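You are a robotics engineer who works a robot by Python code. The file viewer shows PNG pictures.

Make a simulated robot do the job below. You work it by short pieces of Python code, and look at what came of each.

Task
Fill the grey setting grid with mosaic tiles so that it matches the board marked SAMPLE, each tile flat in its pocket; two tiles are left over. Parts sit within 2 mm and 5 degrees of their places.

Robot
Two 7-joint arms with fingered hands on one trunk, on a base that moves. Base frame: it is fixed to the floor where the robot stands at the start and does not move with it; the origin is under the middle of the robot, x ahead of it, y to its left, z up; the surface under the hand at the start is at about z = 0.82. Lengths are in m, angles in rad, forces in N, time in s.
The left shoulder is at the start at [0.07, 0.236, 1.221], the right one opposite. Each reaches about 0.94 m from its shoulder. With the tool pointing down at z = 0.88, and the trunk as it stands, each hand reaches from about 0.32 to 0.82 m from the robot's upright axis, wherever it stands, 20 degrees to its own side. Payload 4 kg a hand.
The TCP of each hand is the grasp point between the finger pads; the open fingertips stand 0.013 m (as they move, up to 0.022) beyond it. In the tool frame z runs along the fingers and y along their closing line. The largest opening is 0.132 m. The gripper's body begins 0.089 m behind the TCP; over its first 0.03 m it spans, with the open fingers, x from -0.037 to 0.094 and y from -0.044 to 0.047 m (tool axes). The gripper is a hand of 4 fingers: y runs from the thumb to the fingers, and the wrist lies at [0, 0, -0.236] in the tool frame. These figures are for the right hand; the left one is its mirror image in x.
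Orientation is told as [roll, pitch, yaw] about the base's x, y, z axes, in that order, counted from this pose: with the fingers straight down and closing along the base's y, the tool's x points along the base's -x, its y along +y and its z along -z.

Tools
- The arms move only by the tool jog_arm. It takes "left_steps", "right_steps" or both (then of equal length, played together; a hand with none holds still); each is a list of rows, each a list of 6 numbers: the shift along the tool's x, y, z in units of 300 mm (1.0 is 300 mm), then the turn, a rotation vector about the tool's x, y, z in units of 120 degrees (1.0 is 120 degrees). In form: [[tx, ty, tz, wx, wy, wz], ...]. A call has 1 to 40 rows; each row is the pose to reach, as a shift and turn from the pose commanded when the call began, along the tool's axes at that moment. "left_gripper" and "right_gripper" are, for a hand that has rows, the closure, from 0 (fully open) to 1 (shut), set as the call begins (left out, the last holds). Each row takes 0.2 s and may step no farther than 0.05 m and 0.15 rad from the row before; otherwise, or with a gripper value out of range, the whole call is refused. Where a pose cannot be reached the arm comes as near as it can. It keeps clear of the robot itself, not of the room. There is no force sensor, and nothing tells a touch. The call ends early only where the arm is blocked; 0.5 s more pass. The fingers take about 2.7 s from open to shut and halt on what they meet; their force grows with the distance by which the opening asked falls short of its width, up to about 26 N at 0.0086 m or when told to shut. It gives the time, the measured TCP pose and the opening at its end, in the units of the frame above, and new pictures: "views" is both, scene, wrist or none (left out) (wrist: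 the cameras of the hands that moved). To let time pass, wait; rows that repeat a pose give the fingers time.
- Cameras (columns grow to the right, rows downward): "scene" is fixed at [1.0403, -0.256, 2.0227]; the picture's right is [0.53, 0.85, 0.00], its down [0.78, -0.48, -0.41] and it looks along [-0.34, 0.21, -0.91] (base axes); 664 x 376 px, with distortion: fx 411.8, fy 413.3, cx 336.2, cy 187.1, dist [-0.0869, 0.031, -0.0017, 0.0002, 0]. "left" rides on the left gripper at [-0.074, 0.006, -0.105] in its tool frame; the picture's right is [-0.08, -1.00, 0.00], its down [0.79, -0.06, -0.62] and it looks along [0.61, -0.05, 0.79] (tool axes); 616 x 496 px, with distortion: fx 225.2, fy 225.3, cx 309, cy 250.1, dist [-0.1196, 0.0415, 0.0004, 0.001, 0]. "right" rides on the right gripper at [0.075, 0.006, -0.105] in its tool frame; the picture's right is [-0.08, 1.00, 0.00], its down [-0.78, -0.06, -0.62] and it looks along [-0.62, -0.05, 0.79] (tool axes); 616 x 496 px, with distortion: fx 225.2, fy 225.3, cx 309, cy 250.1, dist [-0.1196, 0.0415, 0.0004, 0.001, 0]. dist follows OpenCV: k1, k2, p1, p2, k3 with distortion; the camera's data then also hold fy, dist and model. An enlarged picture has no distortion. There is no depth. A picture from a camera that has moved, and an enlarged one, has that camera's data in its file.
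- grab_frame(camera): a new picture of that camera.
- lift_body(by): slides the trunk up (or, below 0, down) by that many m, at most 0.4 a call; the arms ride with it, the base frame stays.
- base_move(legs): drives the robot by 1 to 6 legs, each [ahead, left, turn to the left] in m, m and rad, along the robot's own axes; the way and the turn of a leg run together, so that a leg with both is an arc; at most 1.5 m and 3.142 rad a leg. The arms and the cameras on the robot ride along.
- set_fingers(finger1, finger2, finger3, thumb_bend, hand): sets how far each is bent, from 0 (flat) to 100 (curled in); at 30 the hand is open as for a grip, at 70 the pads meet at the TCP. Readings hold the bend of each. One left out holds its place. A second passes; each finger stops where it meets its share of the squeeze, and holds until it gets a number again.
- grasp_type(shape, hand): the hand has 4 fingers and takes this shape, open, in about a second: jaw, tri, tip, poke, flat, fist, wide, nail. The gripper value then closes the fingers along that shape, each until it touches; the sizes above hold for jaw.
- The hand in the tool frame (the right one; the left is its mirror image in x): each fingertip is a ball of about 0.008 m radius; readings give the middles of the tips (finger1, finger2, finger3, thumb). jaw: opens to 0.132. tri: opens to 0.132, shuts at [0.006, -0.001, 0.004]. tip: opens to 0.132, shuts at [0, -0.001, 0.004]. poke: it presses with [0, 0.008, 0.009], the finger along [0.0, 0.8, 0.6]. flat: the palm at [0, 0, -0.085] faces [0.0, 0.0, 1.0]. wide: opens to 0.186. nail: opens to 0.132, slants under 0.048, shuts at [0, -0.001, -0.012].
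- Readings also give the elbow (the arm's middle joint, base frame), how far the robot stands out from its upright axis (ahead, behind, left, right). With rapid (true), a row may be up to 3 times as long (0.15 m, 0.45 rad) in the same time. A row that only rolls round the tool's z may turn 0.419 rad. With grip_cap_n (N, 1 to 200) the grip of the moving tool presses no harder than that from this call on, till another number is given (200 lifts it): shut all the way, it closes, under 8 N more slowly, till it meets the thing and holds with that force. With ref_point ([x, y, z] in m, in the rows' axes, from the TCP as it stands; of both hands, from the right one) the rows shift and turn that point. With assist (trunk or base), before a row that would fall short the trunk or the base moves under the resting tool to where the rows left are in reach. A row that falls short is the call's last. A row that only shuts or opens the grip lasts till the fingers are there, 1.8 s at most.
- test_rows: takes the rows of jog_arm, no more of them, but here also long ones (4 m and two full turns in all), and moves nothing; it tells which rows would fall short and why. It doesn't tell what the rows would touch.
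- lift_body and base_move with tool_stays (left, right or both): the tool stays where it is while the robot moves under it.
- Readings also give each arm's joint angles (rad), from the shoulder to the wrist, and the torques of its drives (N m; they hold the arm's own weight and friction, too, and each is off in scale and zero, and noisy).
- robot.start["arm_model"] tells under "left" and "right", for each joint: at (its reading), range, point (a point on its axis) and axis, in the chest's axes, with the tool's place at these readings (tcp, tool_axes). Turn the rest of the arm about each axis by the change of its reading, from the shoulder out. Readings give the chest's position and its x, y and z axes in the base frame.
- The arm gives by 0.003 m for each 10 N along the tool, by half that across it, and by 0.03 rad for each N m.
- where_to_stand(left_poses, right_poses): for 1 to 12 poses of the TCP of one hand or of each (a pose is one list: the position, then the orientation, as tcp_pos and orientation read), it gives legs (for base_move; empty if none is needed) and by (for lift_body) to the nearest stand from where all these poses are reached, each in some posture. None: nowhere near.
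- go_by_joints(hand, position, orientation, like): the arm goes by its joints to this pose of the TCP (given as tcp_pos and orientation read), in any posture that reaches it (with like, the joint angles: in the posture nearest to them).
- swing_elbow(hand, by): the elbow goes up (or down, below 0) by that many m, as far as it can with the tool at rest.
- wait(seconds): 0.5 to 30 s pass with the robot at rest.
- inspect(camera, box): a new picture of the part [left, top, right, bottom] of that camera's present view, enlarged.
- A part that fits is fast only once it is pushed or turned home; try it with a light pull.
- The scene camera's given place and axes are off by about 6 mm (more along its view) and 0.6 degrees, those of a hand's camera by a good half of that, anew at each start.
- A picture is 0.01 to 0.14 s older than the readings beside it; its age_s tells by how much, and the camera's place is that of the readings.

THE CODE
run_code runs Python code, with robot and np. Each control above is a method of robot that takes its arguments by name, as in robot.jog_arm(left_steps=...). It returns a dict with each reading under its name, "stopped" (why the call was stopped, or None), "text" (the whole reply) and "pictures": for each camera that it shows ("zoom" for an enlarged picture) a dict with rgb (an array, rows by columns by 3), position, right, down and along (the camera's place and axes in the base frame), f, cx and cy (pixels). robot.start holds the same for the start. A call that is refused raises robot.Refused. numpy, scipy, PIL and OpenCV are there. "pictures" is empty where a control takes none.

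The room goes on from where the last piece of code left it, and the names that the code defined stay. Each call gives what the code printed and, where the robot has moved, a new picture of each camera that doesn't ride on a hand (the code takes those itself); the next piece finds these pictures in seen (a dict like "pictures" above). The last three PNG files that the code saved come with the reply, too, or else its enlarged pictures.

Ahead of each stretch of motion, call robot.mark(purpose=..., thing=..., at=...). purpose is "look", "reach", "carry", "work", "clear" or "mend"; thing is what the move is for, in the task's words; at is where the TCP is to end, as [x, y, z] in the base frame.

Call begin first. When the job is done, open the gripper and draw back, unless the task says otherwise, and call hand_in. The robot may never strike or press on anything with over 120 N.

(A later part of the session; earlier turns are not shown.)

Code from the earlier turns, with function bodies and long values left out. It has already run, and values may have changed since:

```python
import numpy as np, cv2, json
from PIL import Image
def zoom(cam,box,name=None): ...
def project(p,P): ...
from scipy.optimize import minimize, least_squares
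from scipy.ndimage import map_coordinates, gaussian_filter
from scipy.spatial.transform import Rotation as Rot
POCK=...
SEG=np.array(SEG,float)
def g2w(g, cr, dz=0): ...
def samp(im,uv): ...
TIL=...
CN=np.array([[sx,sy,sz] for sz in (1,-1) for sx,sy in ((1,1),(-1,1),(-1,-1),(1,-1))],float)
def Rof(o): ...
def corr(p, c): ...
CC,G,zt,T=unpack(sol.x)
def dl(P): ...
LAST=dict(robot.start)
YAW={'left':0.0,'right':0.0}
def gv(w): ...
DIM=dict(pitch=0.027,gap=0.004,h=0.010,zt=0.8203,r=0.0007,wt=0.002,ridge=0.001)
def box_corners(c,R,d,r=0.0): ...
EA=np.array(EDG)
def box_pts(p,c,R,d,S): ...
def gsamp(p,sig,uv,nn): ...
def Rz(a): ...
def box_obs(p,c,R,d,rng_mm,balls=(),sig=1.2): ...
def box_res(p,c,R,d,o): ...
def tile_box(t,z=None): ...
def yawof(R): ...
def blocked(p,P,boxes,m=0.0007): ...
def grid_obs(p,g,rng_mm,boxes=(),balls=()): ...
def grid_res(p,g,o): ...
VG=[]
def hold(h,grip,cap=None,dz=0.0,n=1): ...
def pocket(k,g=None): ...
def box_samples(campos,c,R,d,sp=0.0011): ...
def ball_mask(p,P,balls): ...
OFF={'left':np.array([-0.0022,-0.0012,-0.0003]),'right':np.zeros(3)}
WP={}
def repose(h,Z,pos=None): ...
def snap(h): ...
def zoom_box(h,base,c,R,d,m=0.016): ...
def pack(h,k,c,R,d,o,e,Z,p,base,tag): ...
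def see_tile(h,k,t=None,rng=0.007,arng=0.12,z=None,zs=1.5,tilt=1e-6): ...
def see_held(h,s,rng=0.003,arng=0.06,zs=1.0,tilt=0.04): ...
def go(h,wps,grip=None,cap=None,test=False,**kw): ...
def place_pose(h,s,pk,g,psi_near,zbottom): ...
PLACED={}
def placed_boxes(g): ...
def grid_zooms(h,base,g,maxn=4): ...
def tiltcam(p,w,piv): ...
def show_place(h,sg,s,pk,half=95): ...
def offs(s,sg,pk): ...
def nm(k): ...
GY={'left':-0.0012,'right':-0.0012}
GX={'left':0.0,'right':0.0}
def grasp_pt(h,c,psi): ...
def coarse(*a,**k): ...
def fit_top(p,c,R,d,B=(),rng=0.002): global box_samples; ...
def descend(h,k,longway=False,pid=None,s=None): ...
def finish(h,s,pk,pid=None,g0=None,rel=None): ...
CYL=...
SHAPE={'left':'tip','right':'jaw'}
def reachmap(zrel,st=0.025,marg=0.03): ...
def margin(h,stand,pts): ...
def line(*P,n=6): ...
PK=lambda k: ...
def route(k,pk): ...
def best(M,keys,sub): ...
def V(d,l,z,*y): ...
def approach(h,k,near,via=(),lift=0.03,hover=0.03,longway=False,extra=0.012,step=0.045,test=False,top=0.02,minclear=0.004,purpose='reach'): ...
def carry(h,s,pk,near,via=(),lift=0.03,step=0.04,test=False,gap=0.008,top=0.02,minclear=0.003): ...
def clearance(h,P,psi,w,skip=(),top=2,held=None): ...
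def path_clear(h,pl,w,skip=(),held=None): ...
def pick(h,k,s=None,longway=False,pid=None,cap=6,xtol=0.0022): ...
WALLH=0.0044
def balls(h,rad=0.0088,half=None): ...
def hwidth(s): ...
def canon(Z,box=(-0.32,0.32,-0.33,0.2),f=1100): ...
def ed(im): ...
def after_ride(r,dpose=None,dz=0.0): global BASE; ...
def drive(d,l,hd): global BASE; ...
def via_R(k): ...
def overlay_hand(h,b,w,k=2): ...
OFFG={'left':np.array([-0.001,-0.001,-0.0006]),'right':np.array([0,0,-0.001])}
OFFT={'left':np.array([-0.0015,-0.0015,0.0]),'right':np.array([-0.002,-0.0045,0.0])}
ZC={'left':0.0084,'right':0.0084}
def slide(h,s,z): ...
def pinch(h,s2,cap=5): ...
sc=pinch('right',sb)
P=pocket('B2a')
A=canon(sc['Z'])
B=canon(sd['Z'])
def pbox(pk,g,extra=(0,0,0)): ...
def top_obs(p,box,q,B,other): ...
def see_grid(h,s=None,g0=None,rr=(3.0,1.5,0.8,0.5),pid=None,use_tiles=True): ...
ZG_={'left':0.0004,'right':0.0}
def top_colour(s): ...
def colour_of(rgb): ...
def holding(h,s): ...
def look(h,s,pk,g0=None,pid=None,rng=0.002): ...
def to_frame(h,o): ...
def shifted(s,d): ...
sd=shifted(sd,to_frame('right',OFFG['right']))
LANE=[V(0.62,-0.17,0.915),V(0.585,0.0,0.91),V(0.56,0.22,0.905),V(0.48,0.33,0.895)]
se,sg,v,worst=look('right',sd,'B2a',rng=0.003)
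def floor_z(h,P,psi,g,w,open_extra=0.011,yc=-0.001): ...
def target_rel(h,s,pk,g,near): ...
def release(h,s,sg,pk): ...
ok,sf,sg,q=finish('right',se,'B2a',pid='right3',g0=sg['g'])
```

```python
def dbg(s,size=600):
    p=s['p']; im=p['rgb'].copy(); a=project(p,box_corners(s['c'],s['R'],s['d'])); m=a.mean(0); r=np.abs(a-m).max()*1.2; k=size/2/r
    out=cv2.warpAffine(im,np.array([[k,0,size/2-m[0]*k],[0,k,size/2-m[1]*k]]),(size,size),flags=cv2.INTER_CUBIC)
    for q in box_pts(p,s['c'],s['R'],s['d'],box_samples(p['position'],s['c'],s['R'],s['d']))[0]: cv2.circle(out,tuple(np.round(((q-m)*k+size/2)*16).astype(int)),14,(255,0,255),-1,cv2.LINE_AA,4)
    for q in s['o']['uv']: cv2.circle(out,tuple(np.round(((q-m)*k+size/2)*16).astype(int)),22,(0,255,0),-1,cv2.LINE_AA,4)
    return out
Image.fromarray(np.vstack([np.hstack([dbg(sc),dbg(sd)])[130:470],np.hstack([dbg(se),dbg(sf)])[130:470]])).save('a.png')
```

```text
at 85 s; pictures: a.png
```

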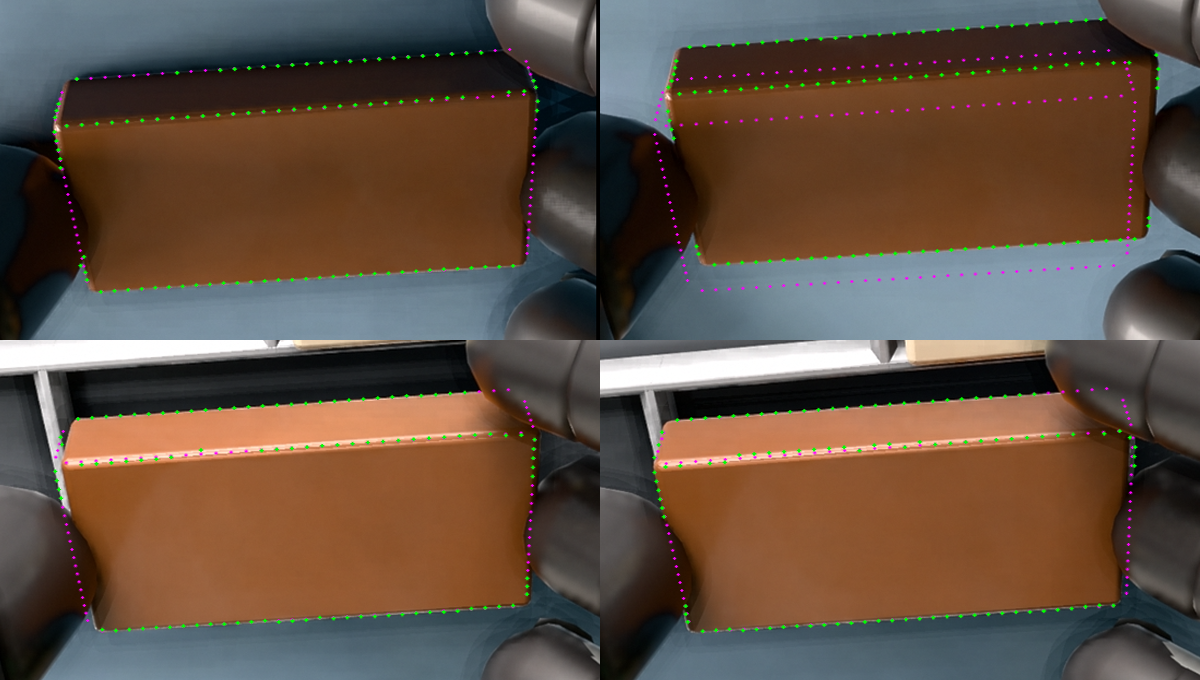

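```python
def tileness(p,c,R,d,cls):
    im=cv2.GaussianBlur(p['rgb'].astype(np.float32),(0,0),0.8); col=top_colour(dict(c=c,R=R,d=d,p=p))
    if cls=='D':
        return np.clip((max(col.mean()*1.9,col.mean()+45)-im.mean(2))/25,0,1)*np.clip((0.35-(im.max(2)-im.min(2))/(im.mean(2)+20))/0.1,0,1)
    w=col-col.mean(); w/=np.linalg.norm(w)
    return np.clip(((im@w)/(im.mean(2)+15)/((col@w)/(col.mean()+15))-0.25)/0.25,0,1)
def gated_obs(p,c,R,d,rng_mm,B,T,cls,sig=1.2):
    S=box_samples(p['position'],c,R,d,0.0008); uv,nn,P,ppm=box_pts(p,c,R,d,S); H,W=p['rgb'].shape[:2]
    rng=np.maximum(np.where(S[:,2]>0,rng_mm,min(rng_mm,0.8))*ppm,2.5); s=np.linspace(-1,1,61); U=uv[:,None]+(s[None]*rng[:,None])[...,None]*nn[:,None]
    g=gsamp(p,sig,U,np.broadcast_to(nn[:,None],U.shape)); g=gaussian_filter(g,(0,1.0),mode='nearest'); I=np.arange(len(S))
    pk=(g>=np.roll(g,1,1))&(g>=np.roll(g,-1,1)); pk[:,[0,-1]]=False
    st=np.maximum(0.35*ppm,2.5)[:,None,None]*nn[:,None]; tin=np.minimum(samp(T,U-st),samp(T,U-2.2*st)); tout=samp(T,U+st)
    gate=np.where(S[:,2:3]>0,tin*(1-(0.6 if cls!='D' else 0.3)*tout),1.0); r=np.where(pk,np.sqrt(g)*gate,0); k=r.argmax(1)
    ok=(r[I,k]>0.16)&(g[I,k]>0.05)&(gate[I,k]>0.35)&ball_mask(p,P,B)&(U.min((1,2))>2)&(U[...,0].max(1)<W-3)&(U[...,1].max(1)<H-3)
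    return dict(S=S[ok],uv=U[I,k][ok],ppm=ppm[ok],n=len(S))
def fit_held(p,c,R,d,B,cls,tR,sig=(0.6,1.2,0.8,0.03,0.03),rr=(2.5,1.2,0.6,0.45)):
    """sig: priors along tool x, y, z (mm), tilt, yaw (rad)"""
    c0,R0_=np.array(c),R.copy(); v=np.zeros(6); T=tileness(p,c,R,d,cls)
    mk=lambda v:(c0+tR@(v[:3]*np.array(sig[:3])*1e-3),Rot.from_rotvec([v[3]*sig[3],v[4]*sig[3],v[5]*sig[4]]).as_matrix()@R0_)
    for q in rr:
        o=gated_obs(p,*mk(v),d,q,B,T,cls)
        if len(o['S'])<8: return c0,R0_,o,9
        e=o['S'][:,0].astype(int); cnt=np.bincount(e,minlength=12)[e]; wt=np.sqrt(np.minimum(1,8/cnt)*np.minimum(1,cnt/4))
        def f(v):
            r=box_res(p,*mk(v),d,o); fs=0.15*max(1,q*1.5); return np.r_[np.sign(r)*fs*np.sqrt(2*(np.sqrt(1+(r/fs)**2)-1))/0.25*wt,v]
        v=least_squares(f,v).x
    c,R=mk(v); return c,R,o,np.median(np.abs(box_res(p,c,R,d,o)))
def see_held(h,s,rng=0.003,arng=0.06,zs=0.8,tilt=0.03,ys=1.2):
    base=snap(h); tp,tR=WP[h]; c=tp+tR@s['loc']; R=tR@s['locR']; d=s['d']; Z=zoom_box(h,base,c,R,d); p=corr(Z,CC[h]); loc=s['loc']
    for rr in (((max(rng*1e3,2.0),1.5),(1.2,0.6,0.45))):
        c,R,o,e=fit_held(p,c,R,d,balls(h,half=(loc[1],hwidth(s)/2)),s['k'][0],tR,sig=(0.8,ys,zs,tilt,0.03),rr=rr); loc=tR.T@(c-tp)
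    q=pack(h,s['k'],c,R,d,o,e,Z,p,base,'held')
    # how many edge points pin it along the closing line
    ee=o['S'][:,0].astype(int); u=(CN[EA[ee,0]]+CN[EA[ee,1]])/2@q['locR'].T; dirs=np.abs((CN[EA[ee,0]]-CN[EA[ee,1]])/2@q['locR'].T)
    side=(dirs[:,1]<0.5)&(o['S'][:,2]>0); q['ny']=(int((side&(u[:,1]>0.5)).sum()),int((side&(u[:,1]<-0.5)).sum())); print('   side points',q['ny'])
    return q
outs=[]; keepWP=WP['right']
for x in (sc,se,sf):
    tR=x['R']@x['locR'].T; tp=x['c']-tR@x['loc']; WP['right']=(tp,tR)
    for y0 in(-0.0005,0.003):
        c=tp+tR@[0.001,y0,0.0095]; R=tR@sc['locR']; loc=np.array([0.001,y0,0.0095])
        for rr in((3,1.5),(1.2,0.6,0.45)):
            c,R,o,e=fit_held(x['p'],c,R,x['d'],balls('right',half=(loc[1],0.025)),'B',tR,sig=(0.8,1.2,0.8,0.03,0.03),rr=rr); loc=tR.T@(c-tp)
        print(np.round(loc*1e3,2),round(yawof(tR.T@R),4),np.round(R[:2,2],3),len(o['S']),round(e,3))
    outs.append(dbg(dict(p=x['p'],c=c,R=R,d=x['d'],o=o))[130:470])
WP['right']=keepWP
Image.fromarray(np.hstack(outs)).save('a.png')
```

```text
[1.13 1.73 9.14] -1.5687 [-0.008  0.013] 129 0.041
[1.15 1.73 9.1 ] -1.5683 [-0.009  0.015] 129 0.043
[ 1.01  2.04 10.07] -1.5767 [ 0.024 -0.001] 145 0.044
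[ 1.02  2.03 10.05] -1.5742 [ 0.025 -0.005] 145 0.046
[ 0.91  2.22 10.03] -1.5765 [ 0.041 -0.008] 147 0.063
[ 0.91  2.21 10.04] -1.5737 [ 0.039 -0.013] 146 0.064
at 85 s; pictures: a.png
```

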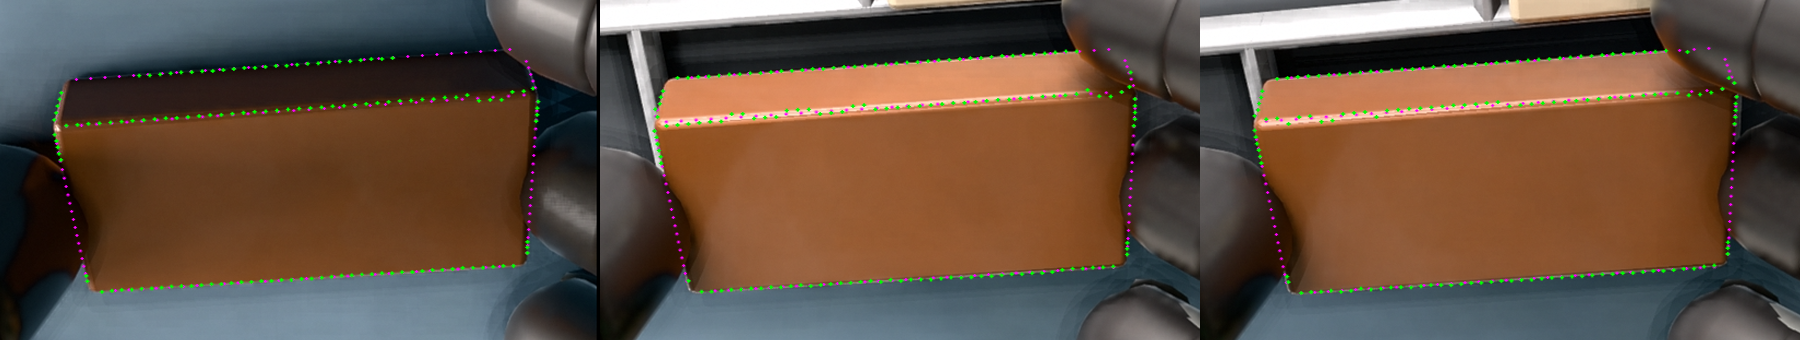

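```python
def pick(h,k,s=None,longway=False,pid=None,cap=5,xtol=0.0022):
    sa,sb=descend(h,k,longway=longway,pid=pid,s=s)
    if sb['loc'][2]>ZC[h]+0.0008 or abs(sb['loc'][0]-GX[h])>xtol:
        print('adjust'); P=grasp_pt(h,sb['c'],YAW[h]); P[2]=WP[h][0][2]-max(0,sb['loc'][2]-ZC[h]); go(h,[(P,YAW[h])])
        sb=see_tile(h,k,t=list(sb['c'][:2])+[yawof(sb['R'])]+TIL[k][3:],z=sb['c'][2]-DIM['h']/2,rng=0.003,arng=0.03,zs=1.0)
    Image.fromarray(np.hstack([sa['im'],sb['im']])).save('b.png')
    assert sb['loc'][2]<ZC[h]+0.0009 and sb['e']<0.2 and abs(sb['loc'][0]-GX[h])<0.003,'not placed for the pinch'
    sc=pinch(h,sb,cap); Image.fromarray(np.hstack([sa['im'],sb['im'],sc['im']])).save('b.png')
    assert holding(h,sc) and sc['e']<0.2 and sc['loc'][2]<ZC[h]+0.0012,'pinch not sure'
    sc=slide(h,sc,0.5*sc['loc'][2]+0.5*ZC[h]); sc['xref']=sc['loc'][0]
    sc['loc']=sc['loc']+[0,0,0.0005]
    return sc
def pinch(h,s2,cap=5):
    w=hwidth(s2)
    r=hold(h,gv(w-0.008),cap=cap,n=4); print(r[h+'_fingertips'],r[h+'_bend'])
    if r[h+'_width']>w-0.0008:
        r=hold(h,gv(w-0.008),cap=cap); print(r[h+'_fingertips'],r[h+'_bend'])
    s=dict(s2); s['loc']=np.array([s2['loc'][0],0.0,s2['loc'][2]])
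    return see_held(h,s,rng=0.004,zs=0.5,tilt=0.015,ys=3)
GZH={'left':0.0072,'right':0.0076}
def grasp_pt(h,c,psi): return np.array(c)-Rof([0,0,psi])@[GX[h],GY[h],GZH[h]]
to_frame('right',OFFT['right'])
approach('right','Y4',2.75,via=LANE[::-1]+[V(0.72,-0.26,0.905)],lift=0.035,top=0.03,step=0.048)
sa=see_tile('right','Y4'); Image.fromarray(sa['im']).save('a.png'); Image.fromarray(overlay_hand('right',sa['base'],LAST['right_width'])).save('b.png')
```

```text
approach Y4 psi 2.75 clearance 21 mm to bvalve at row 6/23 every row is in reach
right t 90.0 rows 23 pos [ 0.7009 -0.5019  0.8621] err mm [-3.3 -4.1 -0.5] rot err [-0.0037  0.0015 -0.0016] w 0.0617 q [ 1.28  1.35 -1.98  0.64 -1.06  0.49 -2.86] stopped None
Y4 lying [ 0.7014 -0.5     0.8253] yaw -0.3962 tilt [0. 0.] n 132/165 e 0.06 in tool mm [-1.6 -2.  37.3]
at 90 s; pictures: scene, a.png, b.png
```

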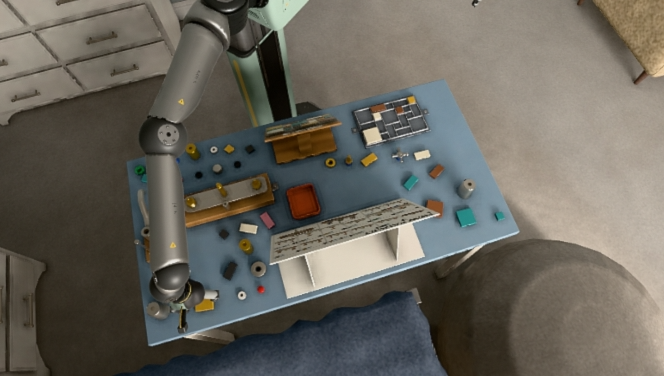

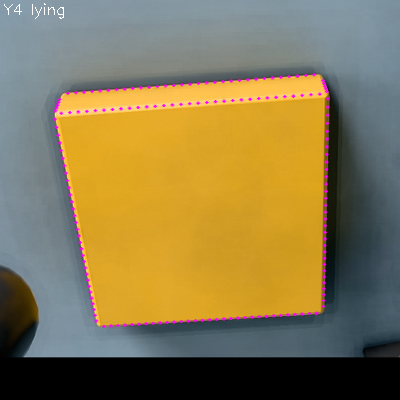

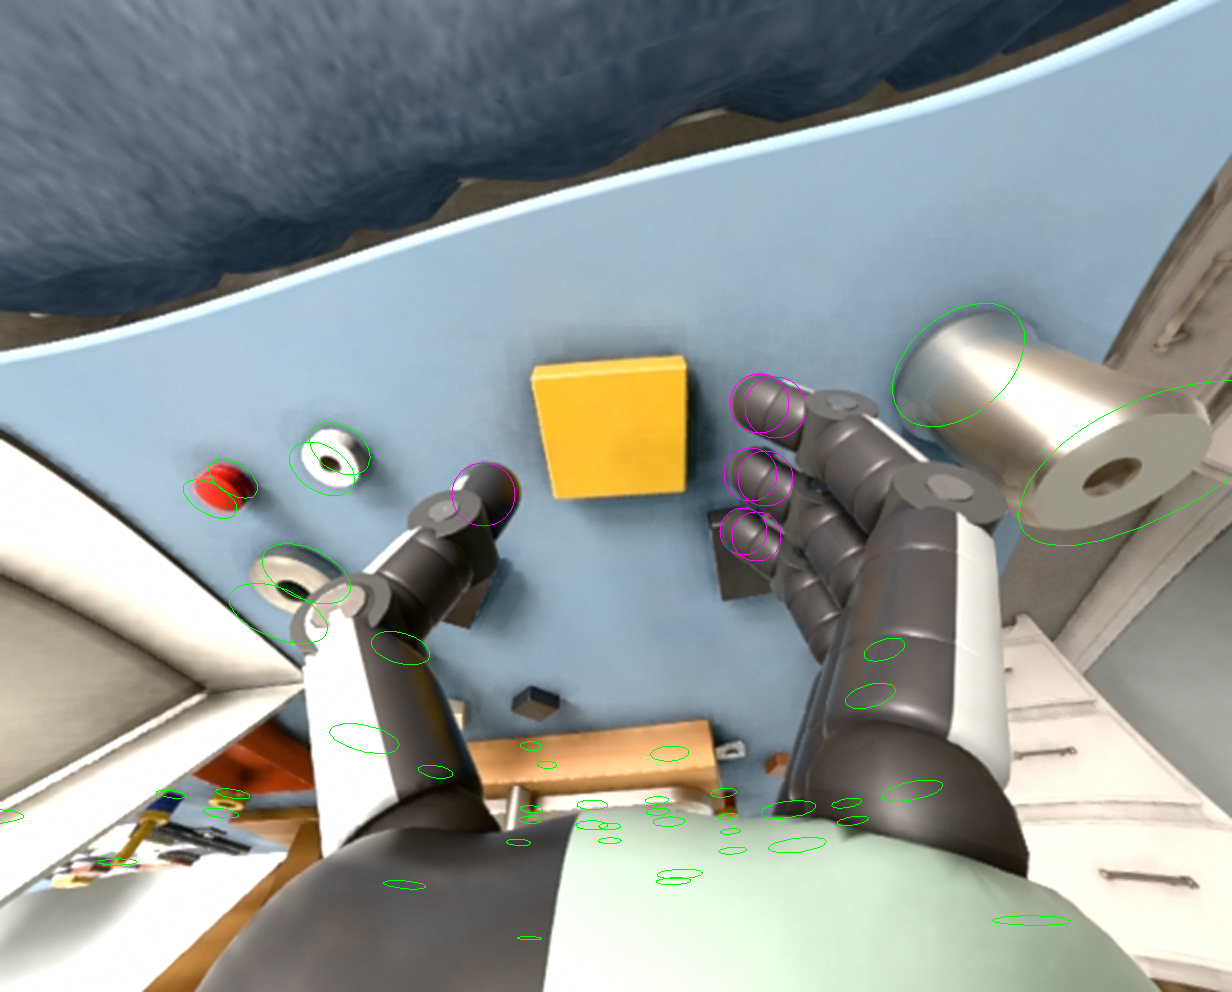

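```python
def carry_R(sc,pk,near,pre,lift=0.04,**k):
    s=shifted(sc,to_frame('right',OFFG['right'])); return s,carry('right',s,pk,near,via=list(pre)+LANE,lift=lift,**k)
sc=pick('right','Y4',s=sa,pid='right4',cap=6)
sc,r=carry_R(sc,'Y4',1.32,[V(0.72,-0.26,0.90)])
sd,sg,v,worst=look('right',sc,'Y4',rng=0.003); Image.fromarray(show_place('right',sg,sd,'Y4',110)).save('a.png')
```

```text
right t 91.4 rows 5 pos [ 0.7021 -0.5023  0.833 ] err mm [-0.7 -5.8  0.3] rot err [-0.0072  0.0009 -0.0024] w 0.0612 q [ 1.16  1.29 -1.98  0.58 -0.96  0.56 -2.8 ] stopped None
[[0.0224, 0.0384, 0.0048], [-0.0003, 0.039, 0.0053], [-0.0224, 0.0385, 0.0056], [-0.0004, -0.0402, 0.0029]] [8.65, 9.97, 2.85, -3.24, 0.14, -0.02, -0.02]
Y4 lying [ 0.6998 -0.4986  0.8236] yaw -0.3963 tilt [0. 0.] n 134/165 e 0.07 in tool mm [-1.9 -2.   9.1]
right t 92.7 rows 4 pos [ 0.7023 -0.5021  0.8333] err mm [-0.5 -5.6  0.6] rot err [-0.0072  0.0009 -0.0024] w 0.0475 q [ 1.16  1.29 -1.98  0.58 -0.96  0.56 -2.8 ] stopped None
[[0.0227, 0.0298, 0.0043], [-0.0005, 0.0313, 0.0057], [-0.0228, 0.031, 0.0057], [-0.0003, -0.0337, 0.0024]] [56.0, 56.0, 56.0, 55.0]
Y4 held [ 0.699 -0.5    0.823] yaw -0.3839 tilt [0.017 0.001] n 173/220 e 0.06 in tool mm [-2.2 -0.3  9.7]
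   side points (15, 34)
carry Y4 psi 1.31 release 2.0 mm over the shoulder; clearance 12 mm to D4 at row 0/26 every row is in reach
right t 98.6 rows 27 pos [0.4205 0.2198 0.8563] err mm [-0.9 -3.8 -0.5] rot err [-0.0004  0.0063  0.0015] w 0.0464 q [ 1.48  0.26 -1.97  1.99 -1.21 -0.25  0.83] stopped None
Y4 held [0.4219 0.2224 0.846 ] yaw -1.8058 tilt [ 0.03  -0.008] n 167/220 e 0.06 in tool mm [-1.9 -0.1  9.8]
   side points (15, 31)
   depth by size/by x: used 9.9 (x says 9.9) colour [202 150  28]
grid [ 0.4801  0.2938 -0.2485  0.027   0.8297] vs G mm [-1.2  2.7 -0.9] dyaw -0.0004 tilt [-0.0029 -0.0001] n walls 174 tiles 99 e 0.058
tile off pocket: d 1.66 l -2.39 mm, yaw 0.77 deg, underside above wall shoulder 11.3 mm
at 99 s; pictures: scene, b.png, a.png
```

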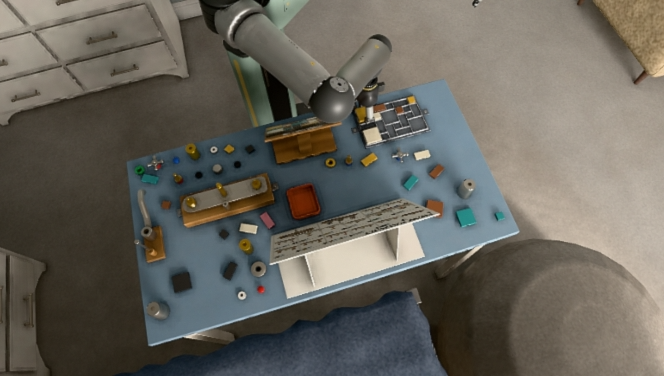

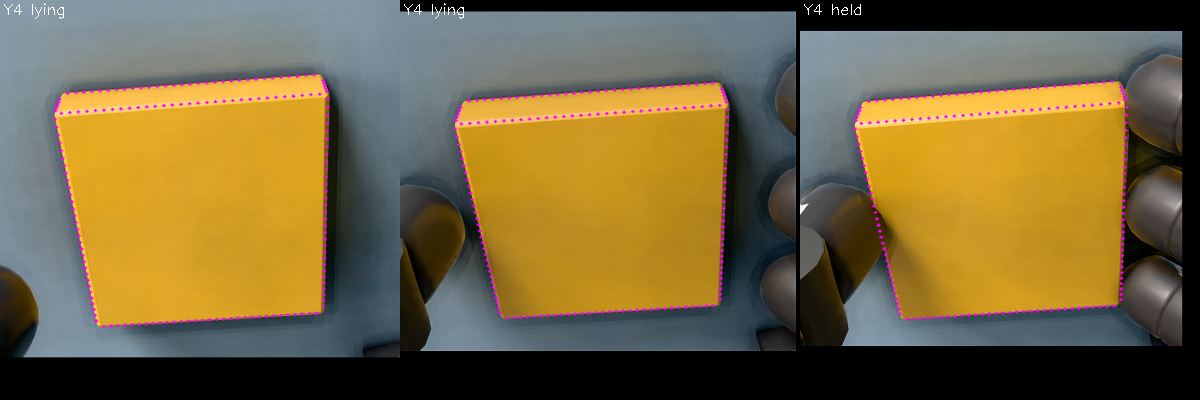

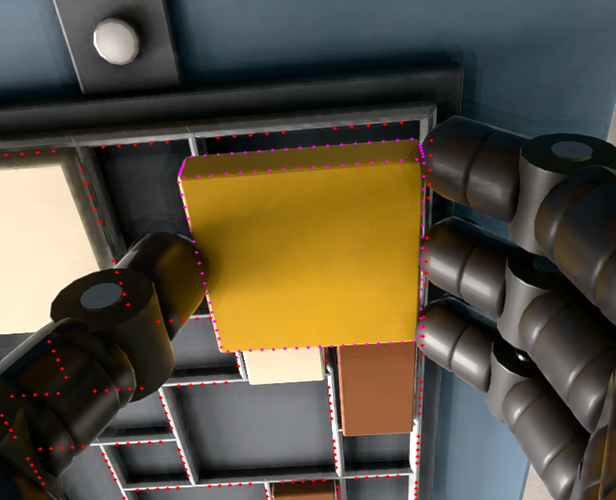

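```python
ok,sf,sg,q=finish('right',sd,'Y4',pid='right5',g0=sg['g'])
if q: Image.fromarray(q['im']).save('b.png')
```

```text
Y4 held [0.4219 0.2223 0.8461] yaw -1.8057 tilt [ 0.03  -0.006] n 167/220 e 0.05 in tool mm [-1.8 -0.2  9.7]
   side points (15, 29)
   depth by size/by x: used 9.8 (x says 9.8) colour [196 145  27]
grid [ 0.4801  0.2937 -0.2482  0.027   0.8297] vs G mm [-1.2  2.7 -0.8] dyaw -0.0002 tilt [-0.0027 -0.0001] n walls 171 tiles 99 e 0.059
tile off pocket: d 1.67 l -2.34 mm, yaw 0.76 deg, underside above wall shoulder 11.3 mm
right t 99.6 rows 4 pos [0.4196 0.2214 0.8473] err mm [-0.7 -4.9 -0.2] rot err [-0.0032  0.0071 -0.0002] w 0.0464 q [ 1.46  0.25 -1.98  1.96 -1.2  -0.26  0.83] stopped None
Y4 held [0.4207 0.2252 0.8363] yaw -1.8278 tilt [ 0.02  -0.009] n 169/220 e 0.06 in tool mm [-2.   0.  10.1]
   side points (13, 34)
   depth by size/by x: used 10.0 (x says 9.9) colour [206 153  28]
grid [ 0.4805  0.2932 -0.2489  0.027   0.8294] vs G mm [-0.8  2.2 -1.1] dyaw -0.0009 tilt [-0.0027  0.0003] n walls 168 tiles 108 e 0.062
tile off pocket: d -0.67 l 0.41 mm, yaw -0.47 deg, underside above wall shoulder 2.0 mm
right t 100.7 rows 1 pos [0.4193 0.2228 0.8466] err mm [-1.  -3.5 -0.9] rot err [-0.0013  0.0066 -0.0002] w 0.061 q [ 1.45  0.25 -1.98  1.96 -1.2  -0.26  0.83] stopped None
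Y4 in Y4 [0.4224 0.2255 0.8292] yaw -0.2419 tilt [ 0.    -0.009] n 119/124 e 0.02 in tool mm [-2.7 -1.5 17.2]
tile off pocket: d 0.88 l 1.16 mm, yaw 0.40 deg, underside above wall shoulder -5.2 mm
   if flat on the floor: d 0.83 l 0.62 colour Y
at 101 s; pictures: scene, a.png, b.png
```

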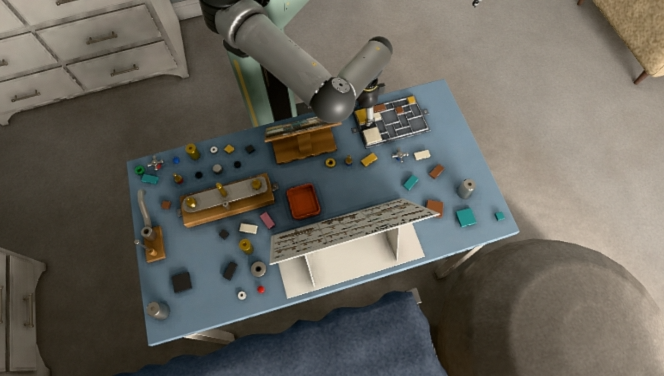

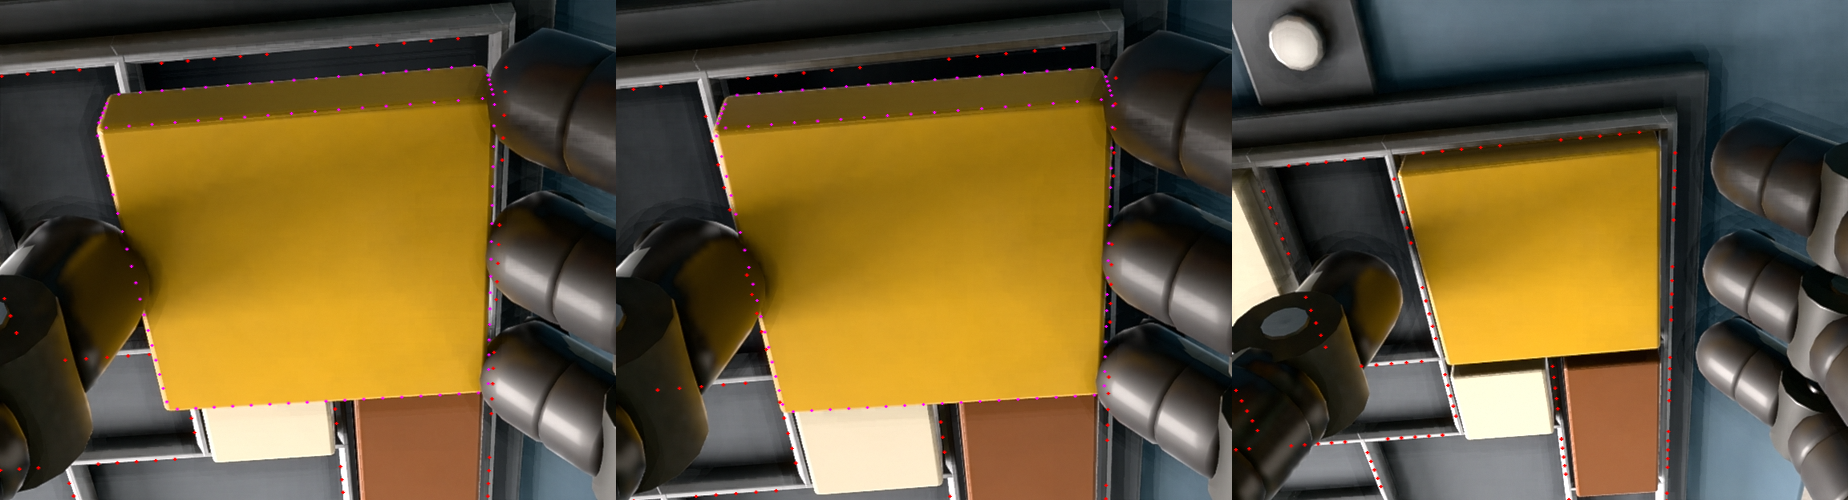

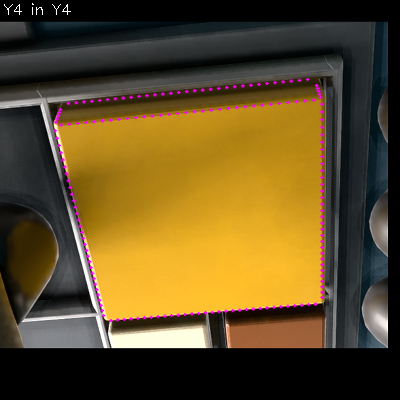

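```python
CYL['scap']=(0.7575,-0.1405,0.022,0.016)
def approach_R(k,near,post,**kw):
    to_frame('right',OFFT['right']); n=kw.pop('nlane',4)
    r=approach('right',k,near,via=LANE[::-1][:n]+list(post),lift=0.035,step=0.048,**kw)
    if kw.get('test'): return r
    s=see_tile('right',k); Image.fromarray(s['im']).save('a.png'); Image.fromarray(overlay_hand('right',s['base'],LAST['right_width'])).save('b.png'); return s
sa=approach_R('D2',2.22,[V(0.69,-0.225,0.915)],top=0.04,extra=0.012)
print(clearance('right',grasp_pt('right',tile_box(TIL['D2'])[0],YAW['right']),YAW['right'],0.035,skip=('D2',),top=3))
```

```text
approach D2 psi 2.22 clearance 19 mm to gridtop at row 1/21 every row is in reach
right t 106.0 rows 21 pos [ 0.6622 -0.3964  0.8623] err mm [-0.7 -2.8 -0.3] rot err [-0.0038  0.0034 -0.0027] w 0.0359 q [ 1.35  1.61 -1.85  1.34 -1.09  0.11 -2.  ] stopped None
D2 lying [ 0.659  -0.3973  0.8252] yaw -0.9197 tilt [ 0. -0.] n 109/129 e 0.03 in tool mm [-1.8  1.  37.3]
[(0.02236723999618291, 'scap'), (0.03618804417985506, 'wr1'), (0.0464948921999012, 'D1R')]
at 106 s; pictures: scene, a.png, b.png
```

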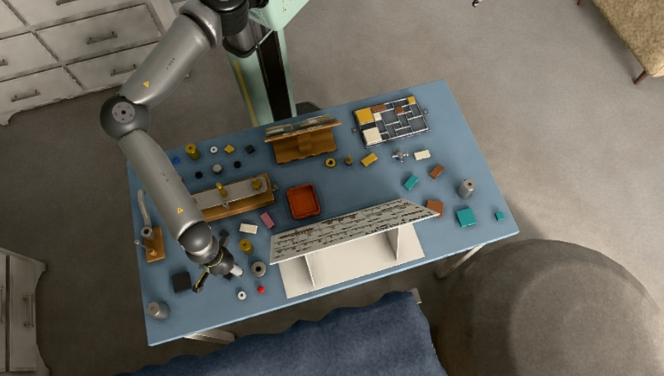

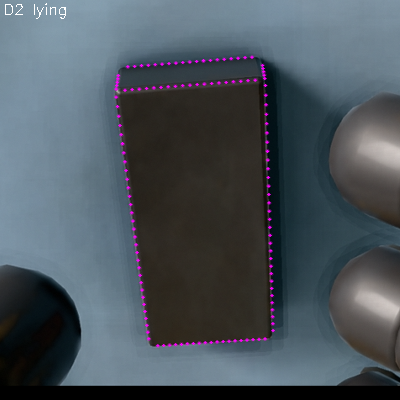

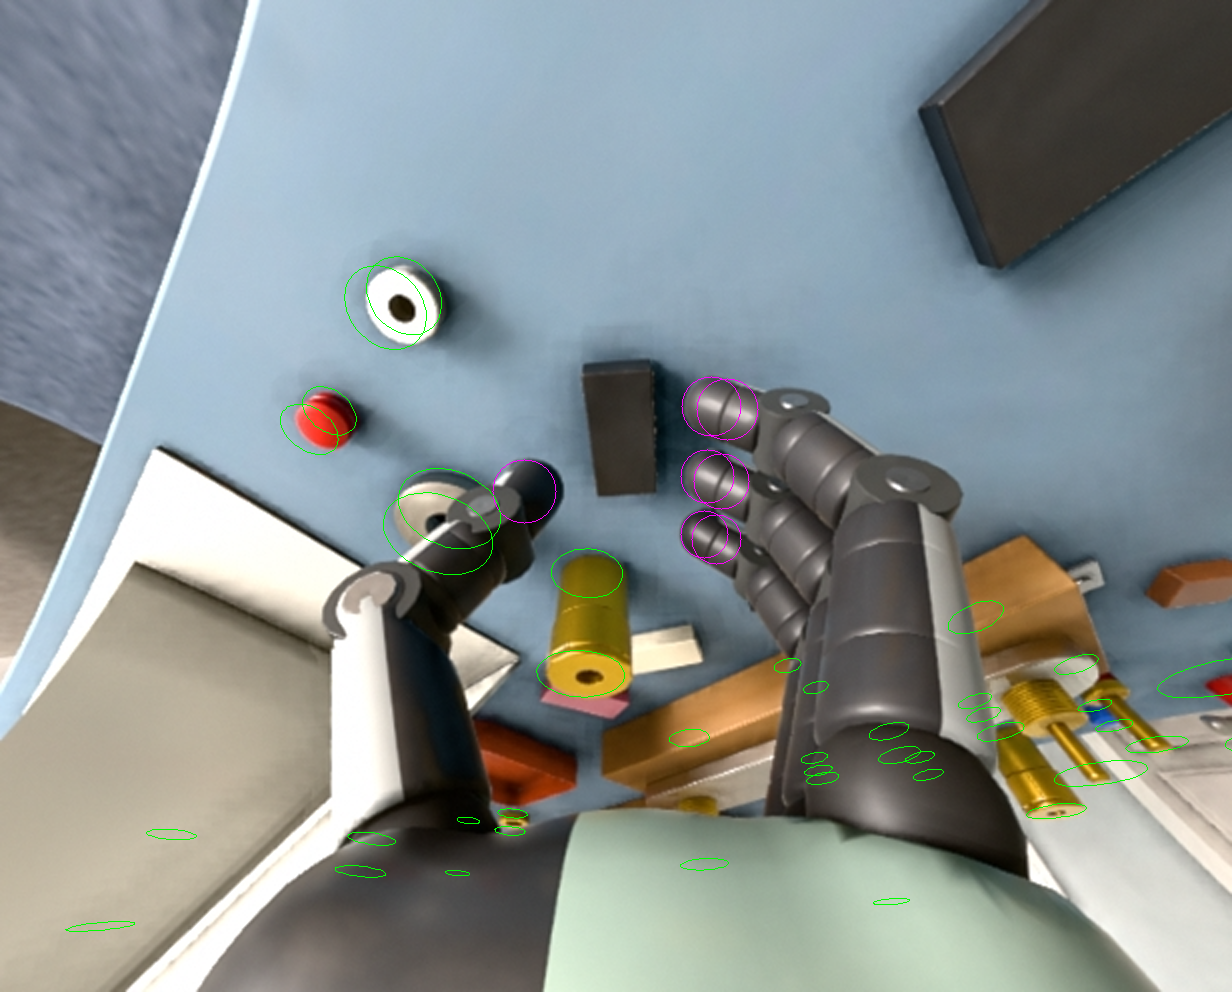

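```python
sc=pick('right','D2',s=sa,pid='right6',cap=5)
sc,r=carry_R(sc,'D2',2.89,[V(0.69,-0.225,0.905)],lift=0.045)
sd,sg,v,worst=look('right',sc,'D2',rng=0.002); Image.fromarray(np.hstack([show_place('right',sg,sd,'D2',90),dbg(sd,500)])).save('a.png')
```

```text
right t 107.5 rows 5 pos [ 0.6594 -0.396   0.8345] err mm [-0.6 -2.5  1.8] rot err [-0.0038  0.0034 -0.0053] w 0.0365 q [ 1.29  1.57 -1.89  1.31 -0.98  0.14 -1.98] stopped None
[[0.023, 0.0263, 0.0046], [-0.0001, 0.0255, 0.0051], [-0.023, 0.0246, 0.0046], [0.0005, -0.0275, 0.0036]] [6.71, 7.05, 6.39, 0.16, -0.03, -0.24, -0.06]
D2 lying [ 0.6592 -0.3972  0.8235] yaw -0.9208 tilt [-0.  0.] n 110/129 e 0.03 in tool mm [ 0.1 -1.5  9.2]
right t 108.7 rows 4 pos [ 0.66   -0.3964  0.8329] err mm [ 0.  -2.9  0.2] rot err [ 0.0008 -0.0044 -0.0043] w 0.0225 q [ 1.29  1.57 -1.89  1.31 -0.98  0.14 -1.98] stopped None
[[0.0233, 0.0182, 0.0057], [-0.0003, 0.0173, 0.0056], [-0.0229, 0.0163, 0.0062], [0.0002, -0.0198, 0.0035]] [64.0, 65.0, 65.0, 63.0]
right t 109.0 rows 1 pos [ 0.6599 -0.3964  0.8329] err mm [-0.1 -2.9  0.2] rot err [ 0.0008 -0.0044 -0.0043] w 0.0225 q [ 1.29  1.57 -1.89  1.31 -0.98  0.14 -1.98] stopped None
[[0.0226, 0.0171, 0.0046], [-0.0003, 0.0173, 0.0056], [-0.0229, 0.0163, 0.0062], [0.0002, -0.0198, 0.0035]] [65.0, 65.0, 65.0, 63.0]
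D2 held [ 0.6577 -0.3978  0.8232] yaw -0.9259 tilt [ 0.005 -0.01 ] n 93/172 e 0.06 in tool mm [-0.3  0.1  9.5]
   side points (12, 28)
carry D2 psi 2.9 release 1.2 mm over the shoulder; clearance 16 mm to gridtop at row 20/22 every row is in reach
right t 114.1 rows 23 pos [0.516  0.2697 0.8553] err mm [-0.6 -3.5 -1.4] rot err [-0.0041 -0.     -0.0022] w 0.0219 q [ 1.5   0.24 -1.94  1.64 -1.19 -0.1  -1.04] stopped None
D2 held [0.5189 0.2675 0.8465] yaw -0.2201 tilt [0.085 0.007] n 91/172 e 0.08 in tool mm [1.6 0.1 9.2]
   side points (18, 25)
   depth by size/by x: used 9.3 (x says 11.7) colour [59 56 50]
grid [ 0.4816  0.2892 -0.2472  0.027   0.8299] vs G mm [ 0.4 -1.8 -0.7] dyaw 0.0008 tilt [-0.0019 -0.0027] n walls 136 tiles 66 e 0.076
tile off pocket: d 0.79 l 1.63 mm, yaw 1.55 deg, underside above wall shoulder 11.5 mm
at 114 s; pictures: scene, b.png, a.png
```

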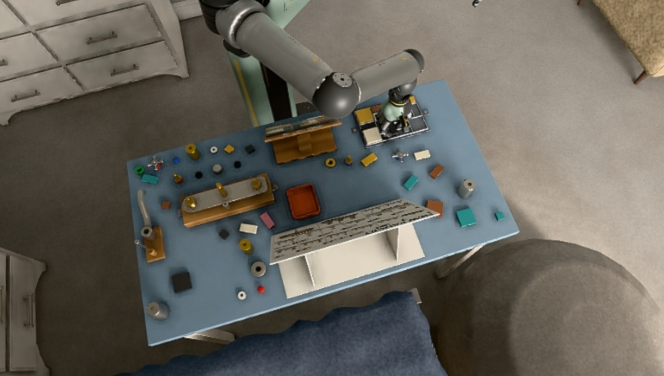

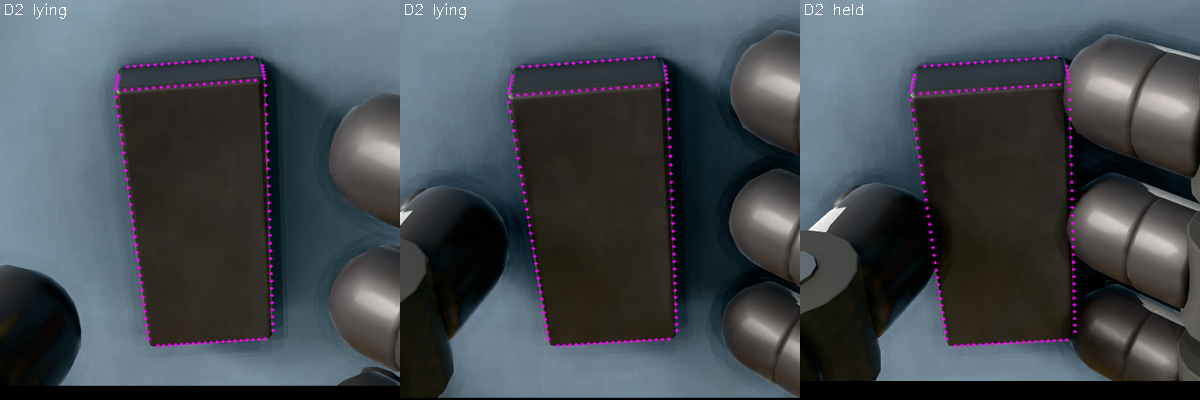

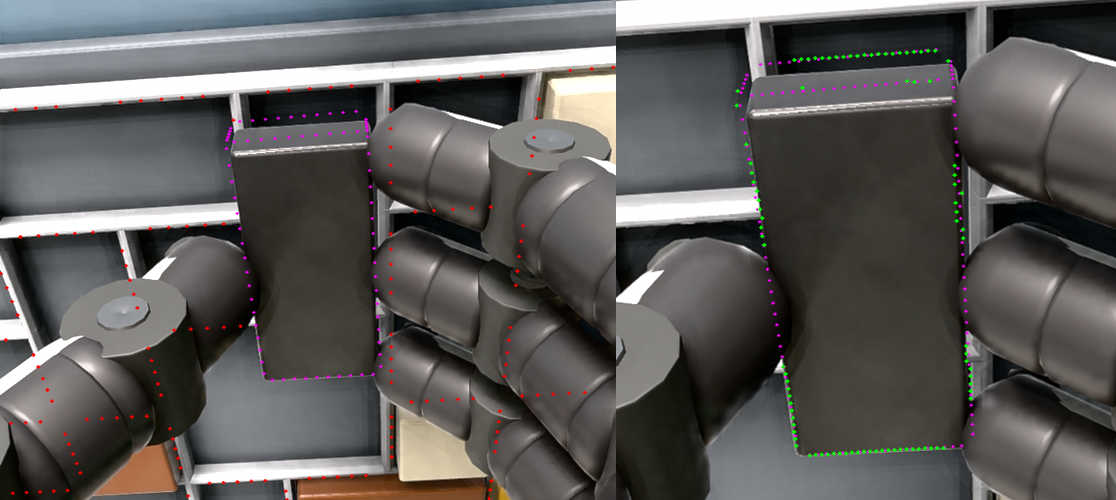

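```python
_til=tileness
def tileness(p,c,R,d,cls):
    if cls!='D': return _til(p,c,R,d,cls)
    im=cv2.GaussianBlur(p['rgb'].astype(np.float32),(0,0),0.8); m=im.mean(2)
    return np.clip((150-m)/30,0,1)*np.clip((0.45-(im.max(2)-im.min(2))/(m+20))/0.1,0,1)
def see_held(h,s,rng=0.003,arng=0.06,zs=0.8,tilt=0.03,ys=1.2):
    base=snap(h); tp,tR=WP[h]; c=tp+tR@s['loc']; R=tR@s['locR']; d=s['d']; Z=zoom_box(h,base,c,R,d); p=corr(Z,CC[h]); loc=s['loc']; dark=s['k'][0]=='D'
    if dark and ys>2:
        sc_,c,R=coarse(p,c,R,d,rng,0.03,balls(h,half=(loc[1],hwidth(s)/2))); loc=tR.T@(c-tp)
    for rr in (((0.9,),(0.6,0.4)) if dark else ((max(rng*1e3,2.0),1.5),(1.2,0.6,0.45))):
        c,R,o,e=fit_held(p,c,R,d,balls(h,half=(loc[1],hwidth(s)/2)),s['k'][0],tR,sig=(0.5,0.7,0.5,0.015,0.02) if dark else (0.8,ys,zs,tilt,0.03),rr=rr); loc=tR.T@(c-tp)
    q=pack(h,s['k'],c,R,d,o,e,Z,p,base,'held')
    ee=o['S'][:,0].astype(int); u=(CN[EA[ee,0]]+CN[EA[ee,1]])/2@q['locR'].T; dirs=np.abs((CN[EA[ee,0]]-CN[EA[ee,1]])/2@q['locR'].T)
    side=(dirs[:,1]<0.5)&(o['S'][:,2]>0); q['ny']=(int((side&(u[:,1]>0.5)).sum()),int((side&(u[:,1]<-0.5)).sum())); print('   side points',q['ny'])
    return q
sd,sg,v,worst=look('right',sc,'D2',g0=sg['g']); Image.fromarray(np.hstack([show_place('right',sg,sd,'D2',90),dbg(sd,500)])).save('a.png')
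```

```text
D2 held [0.5177 0.2676 0.8465] yaw -0.2408 tilt [ 0.013 -0.005] n 118/172 e 0.07 in tool mm [0.4 0.3 9.2]
   side points (13, 32)
   depth by size/by x: used 9.7 (x says 9.9) colour [66 63 56]
grid [ 0.4816  0.2892 -0.2472  0.027   0.8299] vs G mm [ 0.4 -1.8 -0.7] dyaw 0.0008 tilt [-0.0016 -0.0027] n walls 134 tiles 62 e 0.078
tile off pocket: d -0.66 l 1.44 mm, yaw 0.36 deg, underside above wall shoulder 11.1 mm
at 114 s; pictures: a.png
```

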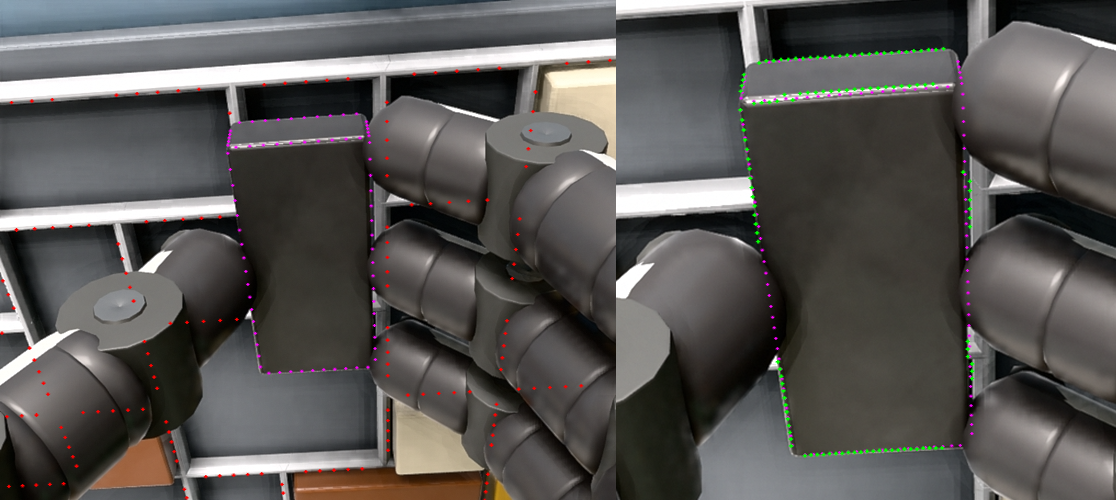

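```python
def pinch(h,s2,cap=5):
    w=hwidth(s2)
    r=hold(h,gv(w-0.008),cap=cap,n=5); print(r[h+'_fingertips'],r[h+'_bend'])
    if r[h+'_width']>w+(0.0002 if SHAPE[h]=='jaw' else -0.0008):
        r=hold(h,gv(w-0.008),cap=cap); print(r[h+'_fingertips'],r[h+'_bend'])
    s=dict(s2); s['loc']=np.array([s2['loc'][0],0.0,s2['loc'][2]])
    return see_held(h,s,rng=0.004,zs=0.5,tilt=0.015,ys=3)
ok,sf,sg,q=finish('right',sd,'D2',pid='right7',g0=sg['g'])
if q: Image.fromarray(q['im']).save('b.png')
OFFG['right'][:2]=[-0.0005,-0.004]
if ok:
    keep=OFF['right'].copy(); to_frame('right',OFFT['right'])
    for near in(3.59,-2.69,-1.13): approach('right','D1R',near,via=LANE[::-1][:3]+[V(0.625,-0.16,0.925)],lift=0.035,top=0.045,step=0.048,test=True)
```

```text
D2 held [0.5178 0.2676 0.8467] yaw -0.2422 tilt [ 0.009 -0.008] n 118/172 e 0.07 in tool mm [0.5 0.3 9. ]
   side points (13, 32)
   depth by size/by x: used 9.6 (x says 9.9) colour [64 62 54]
grid [ 0.4816  0.2892 -0.2472  0.027   0.8299] vs G mm [ 0.4 -1.8 -0.7] dyaw 0.0008 tilt [-0.0016 -0.0027] n walls 134 tiles 62 e 0.074
tile off pocket: d -0.63 l 1.42 mm, yaw 0.29 deg, underside above wall shoulder 11.2 mm
right t 116.0 rows 4 pos [0.5168 0.2682 0.8458] err mm [-0.1 -3.4 -0.4] rot err [-0.0022 -0.0005  0.0029] w 0.0219 q [ 1.48  0.24 -1.95  1.63 -1.18 -0.11 -1.06] stopped None
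D2 held [0.5182 0.2659 0.8367] yaw -0.2424 tilt [ 0.014 -0.006] n 119/172 e 0.08 in tool mm [0.7 0.4 8.5]
   side points (14, 32)
   depth by size/by x: used 9.3 (x says 9.6) colour [60 56 50]
grid [ 0.4811  0.2887 -0.247   0.027   0.8297] vs G mm [-0.1 -2.3 -0.9] dyaw 0.001 tilt [-0.0023 -0.0019] n walls 133 tiles 74 e 0.076
tile off pocket: d 0.41 l 0.51 mm, yaw 0.26 deg, underside above wall shoulder 1.3 mm
right t 117.2 rows 1 pos [0.5168 0.2682 0.8459] err mm [-0.1 -3.4 -0.3] rot err [-0.0022 -0.0005  0.0029] w 0.0351 q [ 1.48  0.24 -1.95  1.63 -1.18 -0.11 -1.06] stopped None
D2 in D2 [0.519  0.2654 0.8339] yaw -0.2448 tilt [-0.027 -0.001] n 97/100 e 0.04 in tool mm [ 1.6  0.7 11.3]
tile off pocket: d 1.90 l 0.21 mm, yaw 0.13 deg, underside above wall shoulder -0.8 mm
   if flat on the floor: d -0.49 l 0.33 colour D
approach D1R psi 3.58 clearance 18 mm to gridtop at row 1/18 every row is in reach
Traceback (most recent call last):
  File "code73", line 14, in <module>
    for near in(3.59,-2.69,-1.13): approach('right','D1R',near,via=LANE[::-1][:3]+[V(0.625,-0.16,0.925)],lift=0.035,top=0.045,step=0.048,test=True)
                                   ~~~~~~~~^^^^^^^^^^^^^^^^^^^^^^^^^^^^^^^^^^^^^^^^^^^^^^^^^^^^^^^^^^^^^^^^^^^^^^^^^^^^^^^^^^^^^^^^^^^^^^^^^^^^^^^^
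  File "code49", line 20, in approach
    w=gwidth(t,longway)+extra; txt,v=path_clear(h,pl,w,skip=(k,)); c=check(h,pl); print('approach',k,'psi',round(psi,2),txt,c)
                                                                     ~~~~~^^^^^^
  File "code13", line 45, in check
    r=robot.test_rows(**{h+'_steps':rows_of(h,pl)}); return r['text'].split('\n')[0]
Refused: the rows must be a list of 1 to 40 entries
at 117 s; pictures: scene, a.png, b.png
```

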